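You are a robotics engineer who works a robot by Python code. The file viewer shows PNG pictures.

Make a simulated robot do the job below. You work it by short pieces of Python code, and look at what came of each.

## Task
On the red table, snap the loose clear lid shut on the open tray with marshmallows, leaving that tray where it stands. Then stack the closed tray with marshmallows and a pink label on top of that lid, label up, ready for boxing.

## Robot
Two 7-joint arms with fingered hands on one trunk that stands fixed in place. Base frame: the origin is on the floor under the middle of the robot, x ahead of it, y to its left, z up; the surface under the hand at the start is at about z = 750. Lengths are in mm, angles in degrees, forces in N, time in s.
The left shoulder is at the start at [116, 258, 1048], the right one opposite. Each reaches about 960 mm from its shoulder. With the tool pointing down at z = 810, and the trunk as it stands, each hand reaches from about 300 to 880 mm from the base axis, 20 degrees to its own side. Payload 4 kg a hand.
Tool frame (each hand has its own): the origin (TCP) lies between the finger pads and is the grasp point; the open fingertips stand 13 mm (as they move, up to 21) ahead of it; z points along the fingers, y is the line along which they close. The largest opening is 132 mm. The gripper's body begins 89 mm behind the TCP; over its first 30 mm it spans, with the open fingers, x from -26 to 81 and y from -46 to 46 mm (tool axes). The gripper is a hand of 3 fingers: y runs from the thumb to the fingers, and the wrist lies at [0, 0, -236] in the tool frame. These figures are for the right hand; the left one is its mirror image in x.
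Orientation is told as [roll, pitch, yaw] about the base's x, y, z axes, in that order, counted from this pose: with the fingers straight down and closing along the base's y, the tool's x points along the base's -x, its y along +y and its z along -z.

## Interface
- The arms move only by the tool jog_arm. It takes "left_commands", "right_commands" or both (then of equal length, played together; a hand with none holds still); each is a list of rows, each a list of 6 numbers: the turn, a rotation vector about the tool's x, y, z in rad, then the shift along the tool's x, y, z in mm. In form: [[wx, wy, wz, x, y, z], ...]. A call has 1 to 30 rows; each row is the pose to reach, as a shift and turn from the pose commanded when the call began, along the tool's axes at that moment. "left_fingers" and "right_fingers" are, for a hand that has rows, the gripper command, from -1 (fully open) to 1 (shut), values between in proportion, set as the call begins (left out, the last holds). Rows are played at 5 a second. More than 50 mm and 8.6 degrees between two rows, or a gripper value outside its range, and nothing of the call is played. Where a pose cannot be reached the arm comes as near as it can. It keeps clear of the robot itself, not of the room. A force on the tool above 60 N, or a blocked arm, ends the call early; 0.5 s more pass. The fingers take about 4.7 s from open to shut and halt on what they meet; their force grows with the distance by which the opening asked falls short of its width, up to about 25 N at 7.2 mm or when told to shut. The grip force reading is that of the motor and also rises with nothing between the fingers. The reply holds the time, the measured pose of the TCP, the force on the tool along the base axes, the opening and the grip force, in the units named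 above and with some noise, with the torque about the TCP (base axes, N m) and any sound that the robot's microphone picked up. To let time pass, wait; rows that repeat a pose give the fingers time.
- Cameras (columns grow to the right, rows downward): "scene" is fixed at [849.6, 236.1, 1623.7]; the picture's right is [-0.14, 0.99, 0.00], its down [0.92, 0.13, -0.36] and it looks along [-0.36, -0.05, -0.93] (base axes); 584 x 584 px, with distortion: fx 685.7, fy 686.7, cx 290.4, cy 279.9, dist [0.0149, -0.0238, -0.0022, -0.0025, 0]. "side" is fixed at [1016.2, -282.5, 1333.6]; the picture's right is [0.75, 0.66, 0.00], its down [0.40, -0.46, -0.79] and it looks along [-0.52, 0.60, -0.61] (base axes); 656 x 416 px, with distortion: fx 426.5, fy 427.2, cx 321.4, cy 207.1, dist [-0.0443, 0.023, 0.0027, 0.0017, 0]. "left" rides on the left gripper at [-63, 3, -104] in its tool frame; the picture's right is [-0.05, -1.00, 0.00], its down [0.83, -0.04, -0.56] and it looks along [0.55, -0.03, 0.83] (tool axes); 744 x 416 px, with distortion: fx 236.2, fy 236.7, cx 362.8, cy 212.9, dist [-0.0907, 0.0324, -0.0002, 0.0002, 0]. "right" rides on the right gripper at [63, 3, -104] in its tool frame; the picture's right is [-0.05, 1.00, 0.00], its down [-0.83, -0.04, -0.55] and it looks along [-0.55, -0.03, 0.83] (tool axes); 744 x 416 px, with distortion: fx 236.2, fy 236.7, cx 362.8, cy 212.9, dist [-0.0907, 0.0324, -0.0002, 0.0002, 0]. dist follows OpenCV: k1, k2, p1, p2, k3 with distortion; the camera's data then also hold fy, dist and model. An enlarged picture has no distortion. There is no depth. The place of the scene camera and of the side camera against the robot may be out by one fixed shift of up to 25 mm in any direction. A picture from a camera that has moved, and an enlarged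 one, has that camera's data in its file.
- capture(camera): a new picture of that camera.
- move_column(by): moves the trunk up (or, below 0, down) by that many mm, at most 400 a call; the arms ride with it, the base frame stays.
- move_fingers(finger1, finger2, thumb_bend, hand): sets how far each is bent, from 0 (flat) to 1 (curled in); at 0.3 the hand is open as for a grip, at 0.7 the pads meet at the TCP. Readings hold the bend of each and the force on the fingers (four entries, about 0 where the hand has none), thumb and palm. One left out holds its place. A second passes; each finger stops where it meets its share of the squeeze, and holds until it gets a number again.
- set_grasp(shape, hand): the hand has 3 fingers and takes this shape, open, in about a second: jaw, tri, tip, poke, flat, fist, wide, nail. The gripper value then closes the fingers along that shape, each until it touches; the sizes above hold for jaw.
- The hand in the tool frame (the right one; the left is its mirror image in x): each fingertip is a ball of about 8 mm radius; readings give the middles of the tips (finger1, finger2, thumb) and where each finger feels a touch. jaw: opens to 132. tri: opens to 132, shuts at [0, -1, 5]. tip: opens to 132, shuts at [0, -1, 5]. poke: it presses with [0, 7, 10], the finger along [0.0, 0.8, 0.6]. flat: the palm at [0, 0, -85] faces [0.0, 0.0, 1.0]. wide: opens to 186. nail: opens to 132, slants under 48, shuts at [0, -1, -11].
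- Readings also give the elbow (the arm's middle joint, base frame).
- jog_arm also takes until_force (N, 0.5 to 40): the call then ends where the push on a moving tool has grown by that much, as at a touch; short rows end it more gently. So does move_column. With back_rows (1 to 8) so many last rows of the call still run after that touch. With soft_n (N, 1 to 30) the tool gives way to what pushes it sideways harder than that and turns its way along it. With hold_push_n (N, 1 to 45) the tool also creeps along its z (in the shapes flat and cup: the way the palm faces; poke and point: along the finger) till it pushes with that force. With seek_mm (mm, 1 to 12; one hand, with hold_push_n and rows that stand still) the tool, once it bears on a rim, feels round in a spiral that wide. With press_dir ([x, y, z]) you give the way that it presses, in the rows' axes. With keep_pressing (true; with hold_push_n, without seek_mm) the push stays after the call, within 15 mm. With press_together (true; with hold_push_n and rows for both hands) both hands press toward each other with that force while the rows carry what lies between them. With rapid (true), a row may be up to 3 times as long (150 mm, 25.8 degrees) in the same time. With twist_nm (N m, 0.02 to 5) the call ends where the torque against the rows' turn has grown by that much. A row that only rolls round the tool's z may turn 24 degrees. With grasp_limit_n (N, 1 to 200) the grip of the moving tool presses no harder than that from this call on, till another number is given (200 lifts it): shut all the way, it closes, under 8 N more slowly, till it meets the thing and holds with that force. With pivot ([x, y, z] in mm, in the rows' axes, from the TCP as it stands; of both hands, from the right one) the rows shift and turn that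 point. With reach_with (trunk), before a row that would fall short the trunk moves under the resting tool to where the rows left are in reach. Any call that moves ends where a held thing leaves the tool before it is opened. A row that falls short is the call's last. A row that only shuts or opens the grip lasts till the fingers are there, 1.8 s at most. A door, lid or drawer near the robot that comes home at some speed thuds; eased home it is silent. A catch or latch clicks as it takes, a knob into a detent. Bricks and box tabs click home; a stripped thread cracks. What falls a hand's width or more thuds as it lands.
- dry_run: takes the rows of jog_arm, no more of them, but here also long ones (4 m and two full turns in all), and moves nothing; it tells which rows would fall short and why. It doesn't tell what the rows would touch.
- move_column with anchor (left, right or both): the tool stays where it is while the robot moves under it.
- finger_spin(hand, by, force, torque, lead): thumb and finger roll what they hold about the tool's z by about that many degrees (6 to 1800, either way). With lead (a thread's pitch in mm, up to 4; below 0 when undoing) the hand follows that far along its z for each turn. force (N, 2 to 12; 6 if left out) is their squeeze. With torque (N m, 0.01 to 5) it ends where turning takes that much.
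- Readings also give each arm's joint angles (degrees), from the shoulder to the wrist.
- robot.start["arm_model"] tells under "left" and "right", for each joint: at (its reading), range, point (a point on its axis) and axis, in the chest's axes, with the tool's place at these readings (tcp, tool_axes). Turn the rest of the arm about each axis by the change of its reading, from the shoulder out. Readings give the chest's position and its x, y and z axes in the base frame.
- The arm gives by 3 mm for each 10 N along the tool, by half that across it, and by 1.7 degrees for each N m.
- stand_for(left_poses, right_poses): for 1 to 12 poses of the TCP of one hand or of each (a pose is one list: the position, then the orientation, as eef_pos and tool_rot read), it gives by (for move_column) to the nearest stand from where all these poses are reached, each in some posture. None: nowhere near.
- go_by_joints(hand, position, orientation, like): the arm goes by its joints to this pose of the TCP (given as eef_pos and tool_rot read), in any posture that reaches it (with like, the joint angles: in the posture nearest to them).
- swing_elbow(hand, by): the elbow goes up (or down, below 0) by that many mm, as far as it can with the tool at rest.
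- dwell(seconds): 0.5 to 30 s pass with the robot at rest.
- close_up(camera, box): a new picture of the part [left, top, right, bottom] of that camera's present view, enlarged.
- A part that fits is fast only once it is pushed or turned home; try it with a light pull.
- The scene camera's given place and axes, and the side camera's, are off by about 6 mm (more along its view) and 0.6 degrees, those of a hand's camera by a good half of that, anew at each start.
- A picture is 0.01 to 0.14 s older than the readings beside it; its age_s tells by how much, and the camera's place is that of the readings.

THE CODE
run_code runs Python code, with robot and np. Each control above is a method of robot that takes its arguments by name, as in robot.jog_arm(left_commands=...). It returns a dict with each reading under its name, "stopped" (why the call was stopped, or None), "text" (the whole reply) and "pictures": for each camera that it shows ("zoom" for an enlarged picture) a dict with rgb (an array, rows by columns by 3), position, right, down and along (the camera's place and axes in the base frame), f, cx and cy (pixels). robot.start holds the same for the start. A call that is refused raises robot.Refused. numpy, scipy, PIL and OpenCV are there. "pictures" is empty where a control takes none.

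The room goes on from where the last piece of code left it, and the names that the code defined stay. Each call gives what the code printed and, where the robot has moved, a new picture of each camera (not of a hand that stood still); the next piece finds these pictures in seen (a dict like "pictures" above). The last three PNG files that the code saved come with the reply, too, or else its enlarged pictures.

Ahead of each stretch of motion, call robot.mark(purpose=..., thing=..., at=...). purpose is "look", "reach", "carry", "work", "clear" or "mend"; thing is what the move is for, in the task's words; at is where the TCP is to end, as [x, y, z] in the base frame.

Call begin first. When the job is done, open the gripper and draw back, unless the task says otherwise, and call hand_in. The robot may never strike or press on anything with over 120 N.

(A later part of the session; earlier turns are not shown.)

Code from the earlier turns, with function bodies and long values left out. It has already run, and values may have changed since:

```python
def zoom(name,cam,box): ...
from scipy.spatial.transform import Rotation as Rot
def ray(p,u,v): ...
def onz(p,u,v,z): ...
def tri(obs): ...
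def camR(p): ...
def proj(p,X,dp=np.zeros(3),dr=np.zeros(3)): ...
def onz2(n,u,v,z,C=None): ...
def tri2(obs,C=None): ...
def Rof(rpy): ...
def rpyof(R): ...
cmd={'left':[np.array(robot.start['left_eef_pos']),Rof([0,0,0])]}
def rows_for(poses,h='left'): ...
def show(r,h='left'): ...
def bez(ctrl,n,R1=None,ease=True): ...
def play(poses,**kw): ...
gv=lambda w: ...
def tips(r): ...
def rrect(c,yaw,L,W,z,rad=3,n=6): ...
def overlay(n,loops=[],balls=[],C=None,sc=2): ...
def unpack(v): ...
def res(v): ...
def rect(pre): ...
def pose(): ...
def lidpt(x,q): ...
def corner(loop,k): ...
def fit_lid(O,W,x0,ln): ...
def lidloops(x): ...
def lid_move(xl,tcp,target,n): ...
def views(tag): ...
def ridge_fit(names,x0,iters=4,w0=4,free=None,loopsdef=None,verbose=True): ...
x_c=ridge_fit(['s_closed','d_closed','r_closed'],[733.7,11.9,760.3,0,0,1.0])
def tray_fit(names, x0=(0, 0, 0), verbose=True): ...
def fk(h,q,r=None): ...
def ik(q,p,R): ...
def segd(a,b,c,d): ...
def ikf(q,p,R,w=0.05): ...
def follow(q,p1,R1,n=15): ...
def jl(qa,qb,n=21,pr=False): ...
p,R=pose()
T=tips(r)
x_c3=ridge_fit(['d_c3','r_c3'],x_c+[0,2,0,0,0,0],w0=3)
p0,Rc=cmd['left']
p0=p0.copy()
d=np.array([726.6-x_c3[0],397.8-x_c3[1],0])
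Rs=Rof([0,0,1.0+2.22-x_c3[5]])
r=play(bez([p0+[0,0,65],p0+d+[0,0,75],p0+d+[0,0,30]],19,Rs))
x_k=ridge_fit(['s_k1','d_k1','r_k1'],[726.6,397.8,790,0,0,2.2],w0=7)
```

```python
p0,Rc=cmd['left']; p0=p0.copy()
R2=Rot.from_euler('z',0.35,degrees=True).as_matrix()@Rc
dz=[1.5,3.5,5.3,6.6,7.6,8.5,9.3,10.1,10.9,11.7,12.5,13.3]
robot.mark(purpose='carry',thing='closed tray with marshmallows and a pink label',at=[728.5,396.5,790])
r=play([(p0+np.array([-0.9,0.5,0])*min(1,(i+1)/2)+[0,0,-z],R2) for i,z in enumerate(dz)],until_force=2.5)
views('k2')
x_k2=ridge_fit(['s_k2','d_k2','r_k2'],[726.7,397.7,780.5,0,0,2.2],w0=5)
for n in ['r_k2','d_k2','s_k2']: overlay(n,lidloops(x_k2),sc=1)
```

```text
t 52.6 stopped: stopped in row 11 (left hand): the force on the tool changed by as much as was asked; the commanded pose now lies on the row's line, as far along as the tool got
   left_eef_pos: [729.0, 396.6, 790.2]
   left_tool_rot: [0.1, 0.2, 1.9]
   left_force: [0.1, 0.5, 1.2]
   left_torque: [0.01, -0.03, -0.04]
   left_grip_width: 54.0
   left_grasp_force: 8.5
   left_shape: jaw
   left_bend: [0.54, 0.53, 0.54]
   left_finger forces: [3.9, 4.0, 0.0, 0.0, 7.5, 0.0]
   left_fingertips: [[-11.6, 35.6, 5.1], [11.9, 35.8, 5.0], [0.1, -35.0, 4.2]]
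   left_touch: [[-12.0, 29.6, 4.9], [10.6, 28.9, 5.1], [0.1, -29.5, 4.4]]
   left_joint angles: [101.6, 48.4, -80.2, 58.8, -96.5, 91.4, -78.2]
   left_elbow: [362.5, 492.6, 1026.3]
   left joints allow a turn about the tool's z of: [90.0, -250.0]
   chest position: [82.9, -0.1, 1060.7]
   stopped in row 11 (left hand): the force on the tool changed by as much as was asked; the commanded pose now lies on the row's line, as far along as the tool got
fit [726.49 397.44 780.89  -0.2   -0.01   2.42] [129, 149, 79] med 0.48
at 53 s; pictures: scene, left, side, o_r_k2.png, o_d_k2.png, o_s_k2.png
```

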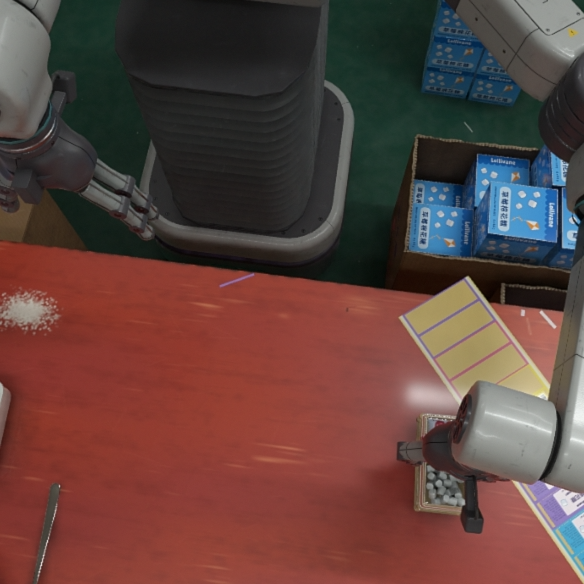

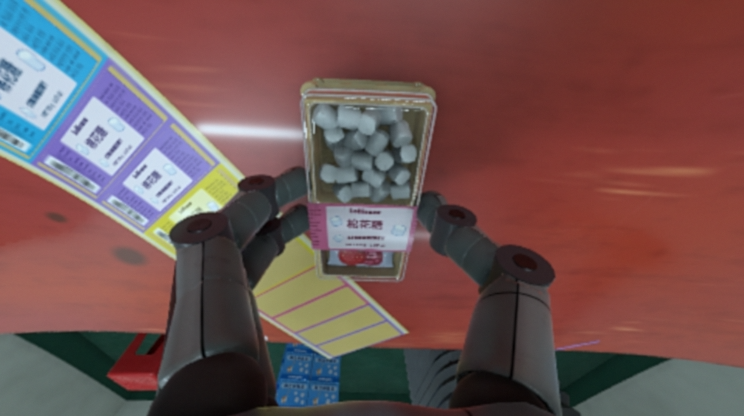

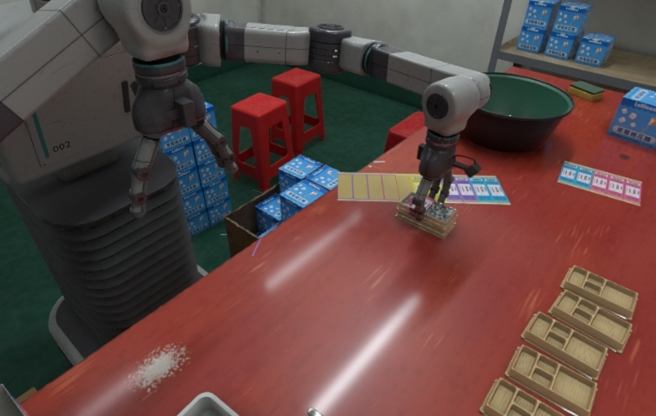

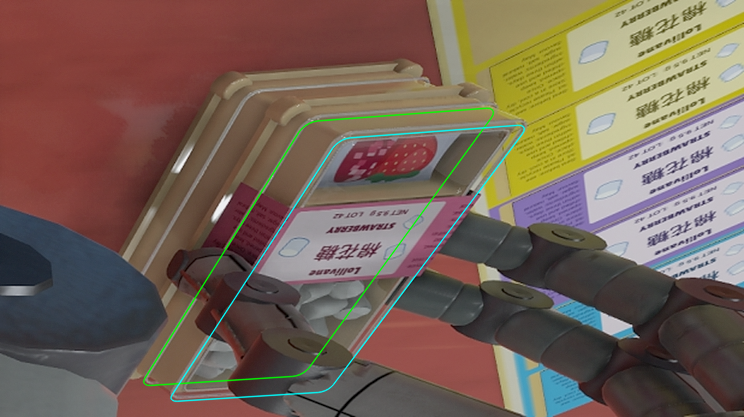

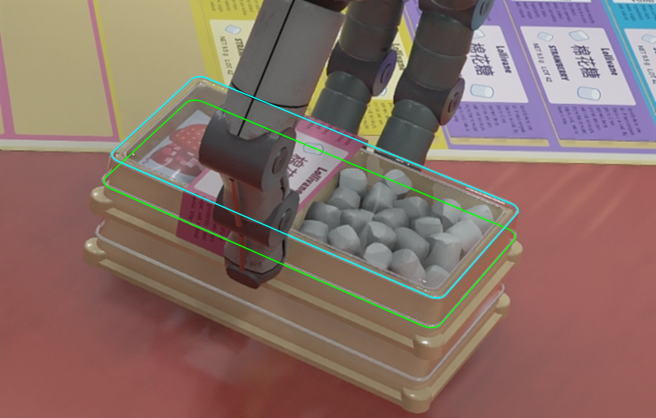

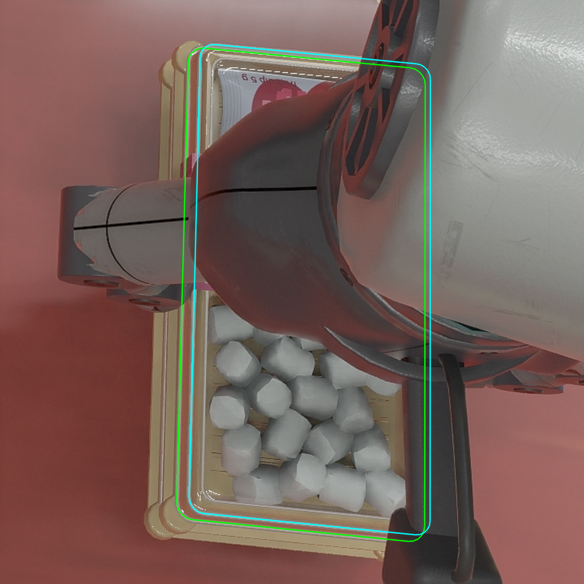

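```python
p0,Rc=cmd['left']; p0=p0.copy()
robot.mark(purpose='clear',thing='closed tray with marshmallows and a pink label',at=[630,395,940])
r=play([(p0,Rc)]+bez([p0+[0,0,95],[630,395,940]],9),left_fingers=-1.0)
views('k3')
x_k3=ridge_fit(['s_k3','d_k3','r_k3'],x_k2,w0=5); tk=tray_fit(['d_k3'],(-0.5,-3.5,0.1))
for n in ['r_k3','d_k3','s_k3']: overlay(n,[])
```

```text
t 56.5 stopped: None
   left_eef_pos: [630.6, 397.3, 940.0]
   left_tool_rot: [0.1, 0.1, 1.9]
   left_force: [0.0, 0.5, 0.5]
   left_torque: [0.0, -0.03, 0.0]
   left_grip_width: 131.5
   left_grasp_force: 0.1
   left_shape: jaw
   left_bend: [0.3, 0.29, 0.3]
   left_finger forces: [0.0, 0.0, 0.0, 0.0, 0.1, 0.0]
   left_fingertips: [[-12.8, 73.8, 5.9], [12.1, 73.7, 6.0], [0.8, -74.4, 4.1]]
   left_joint angles: [111.3, 62.0, -74.4, 81.3, -91.7, 107.8, -68.8]
   left_elbow: [301.2, 543.6, 1067.6]
   left joints allow a turn about the tool's z of: [100.0, -240.0]
   chest position: [82.7, 0.1, 1060.7]
fit [726.31 397.53 780.61  -0.36   0.37   2.54] [190, 153, 109] med 0.7
tray shift [-0.61 -3.33 -0.06] -> pose [726.49 398.17   2.04] rms 0.54
at 56 s; pictures: scene, left, side, o_r_k3.png, o_d_k3.png, o_s_k3.png
```

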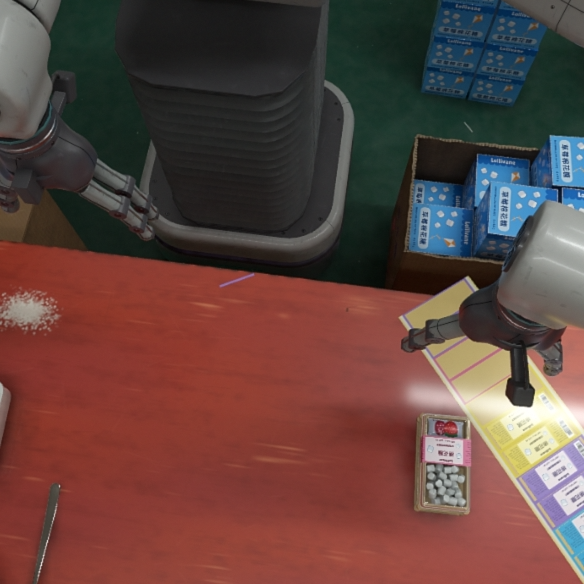

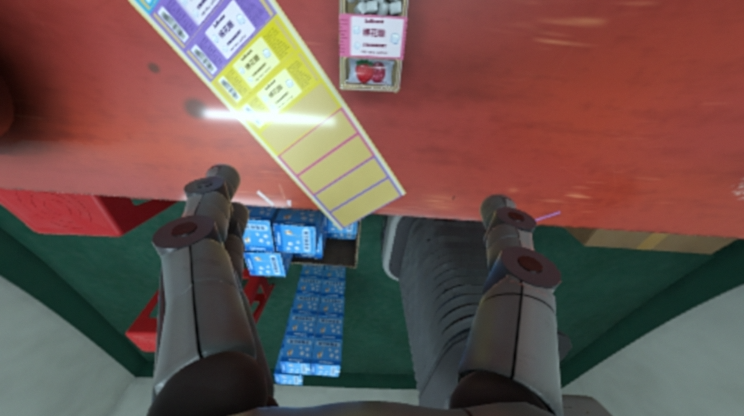

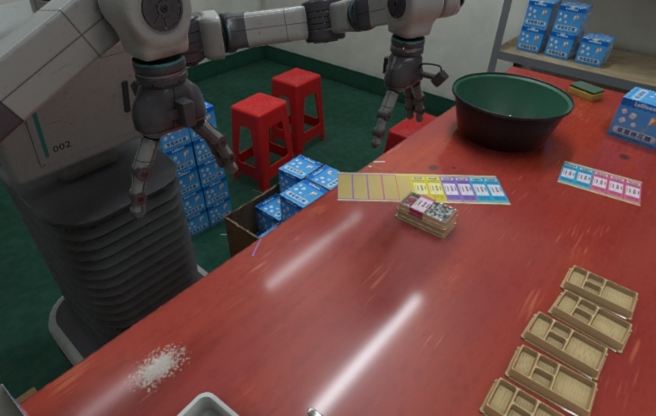

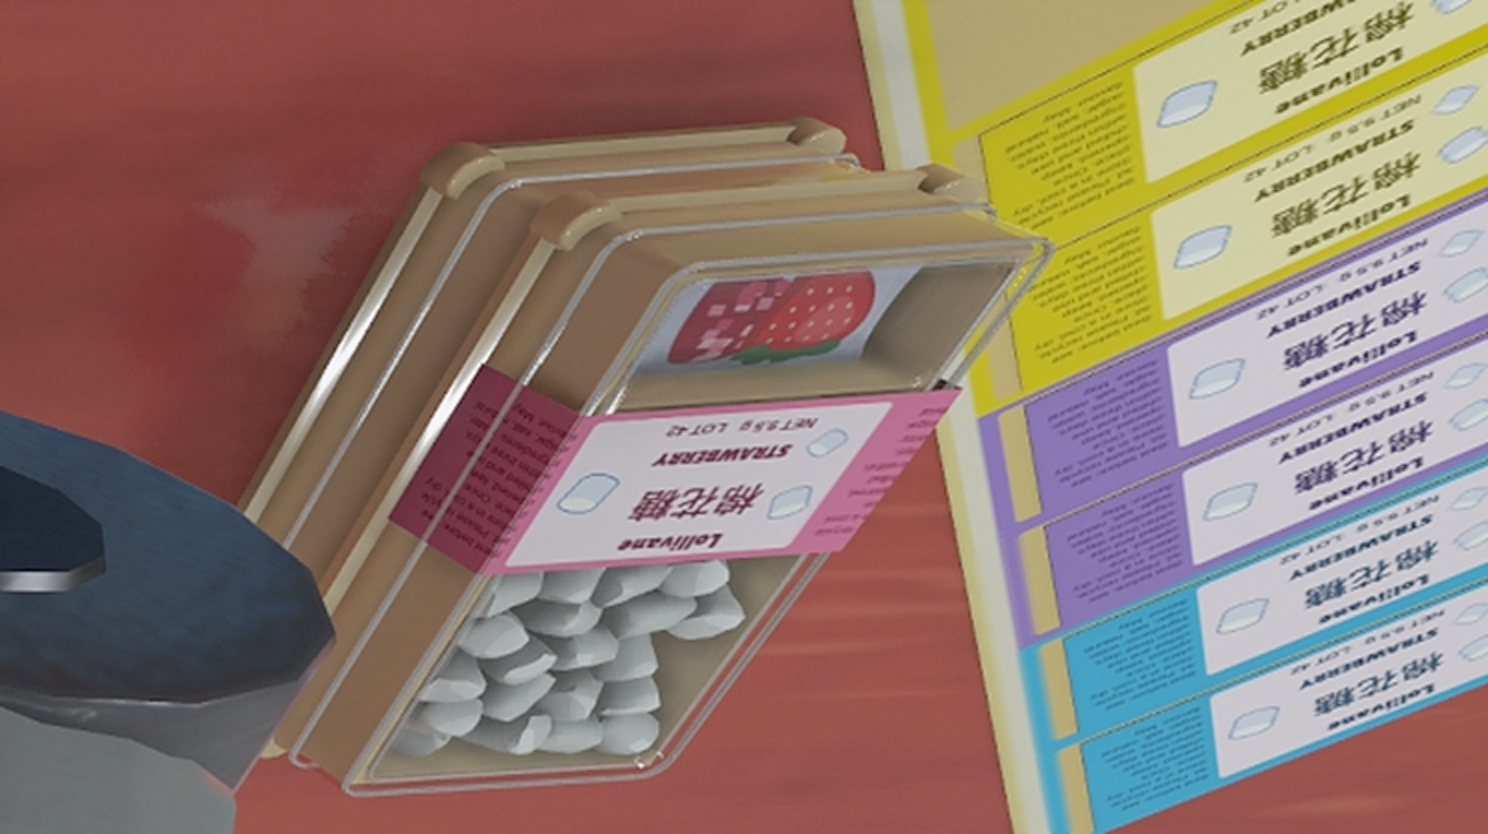

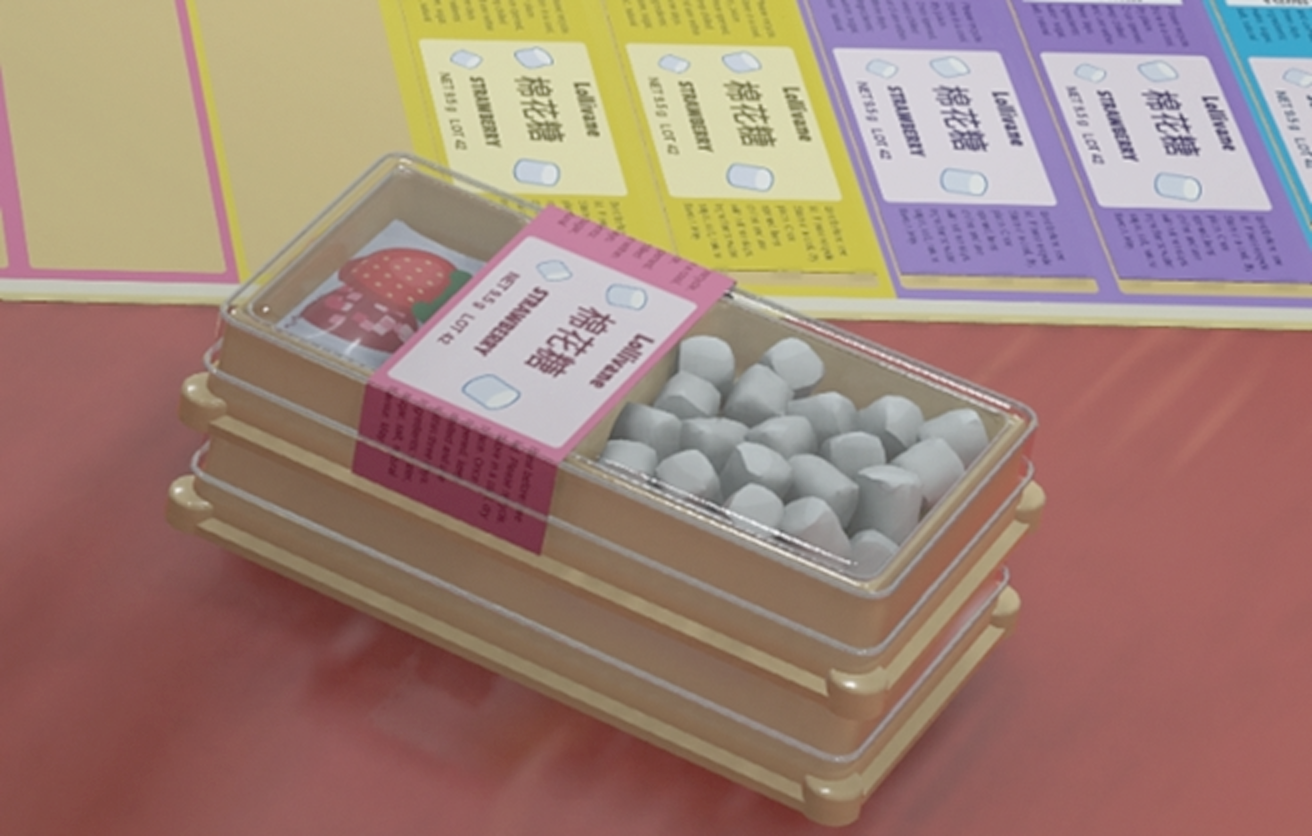

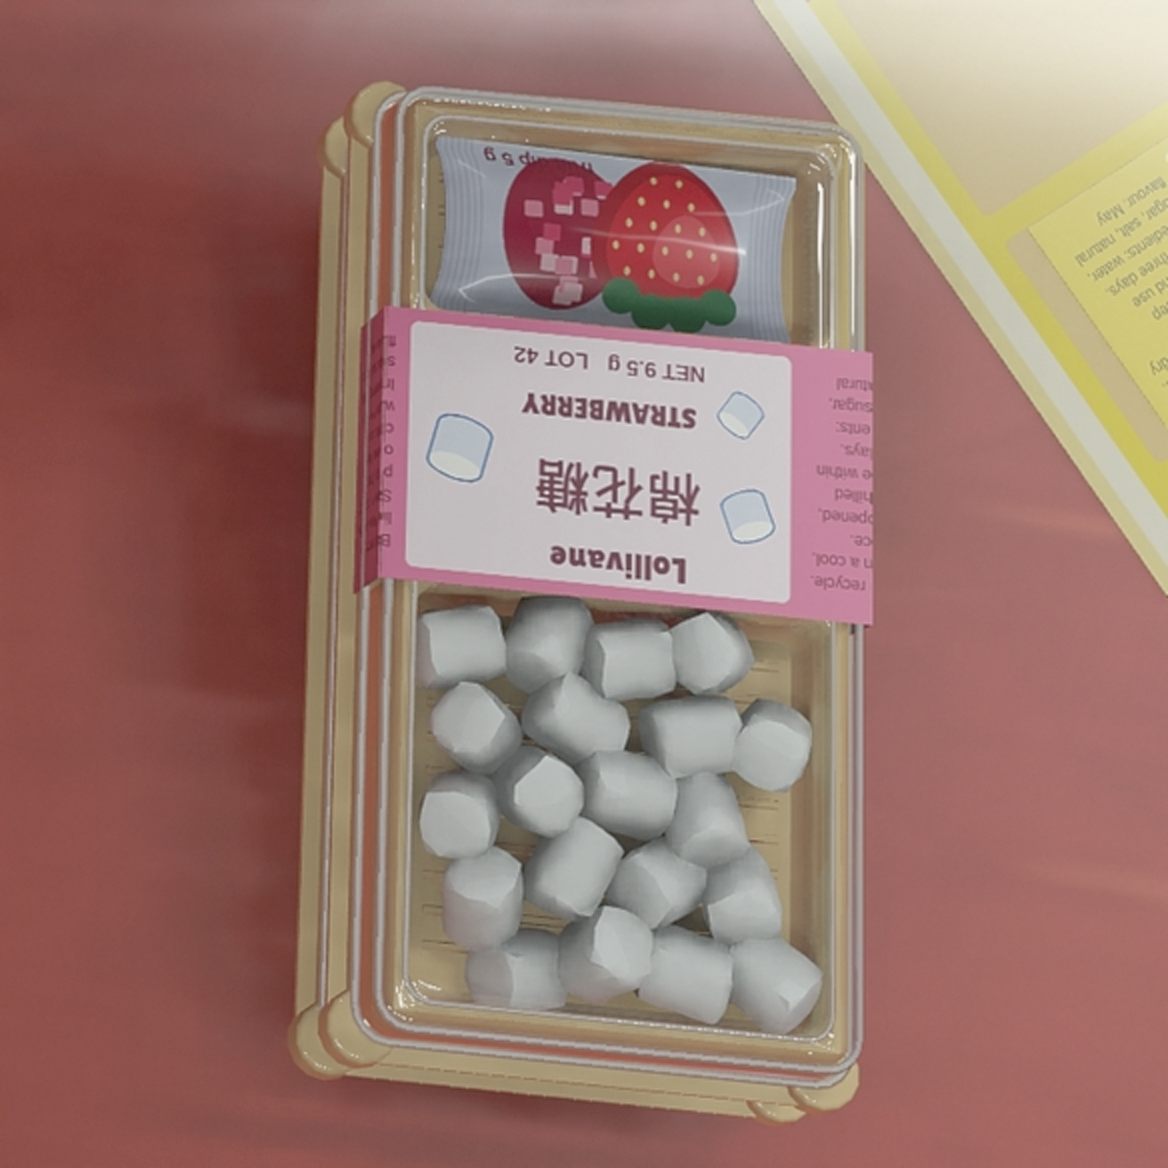

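Request:
hand_in()

```text
Handed in.
```

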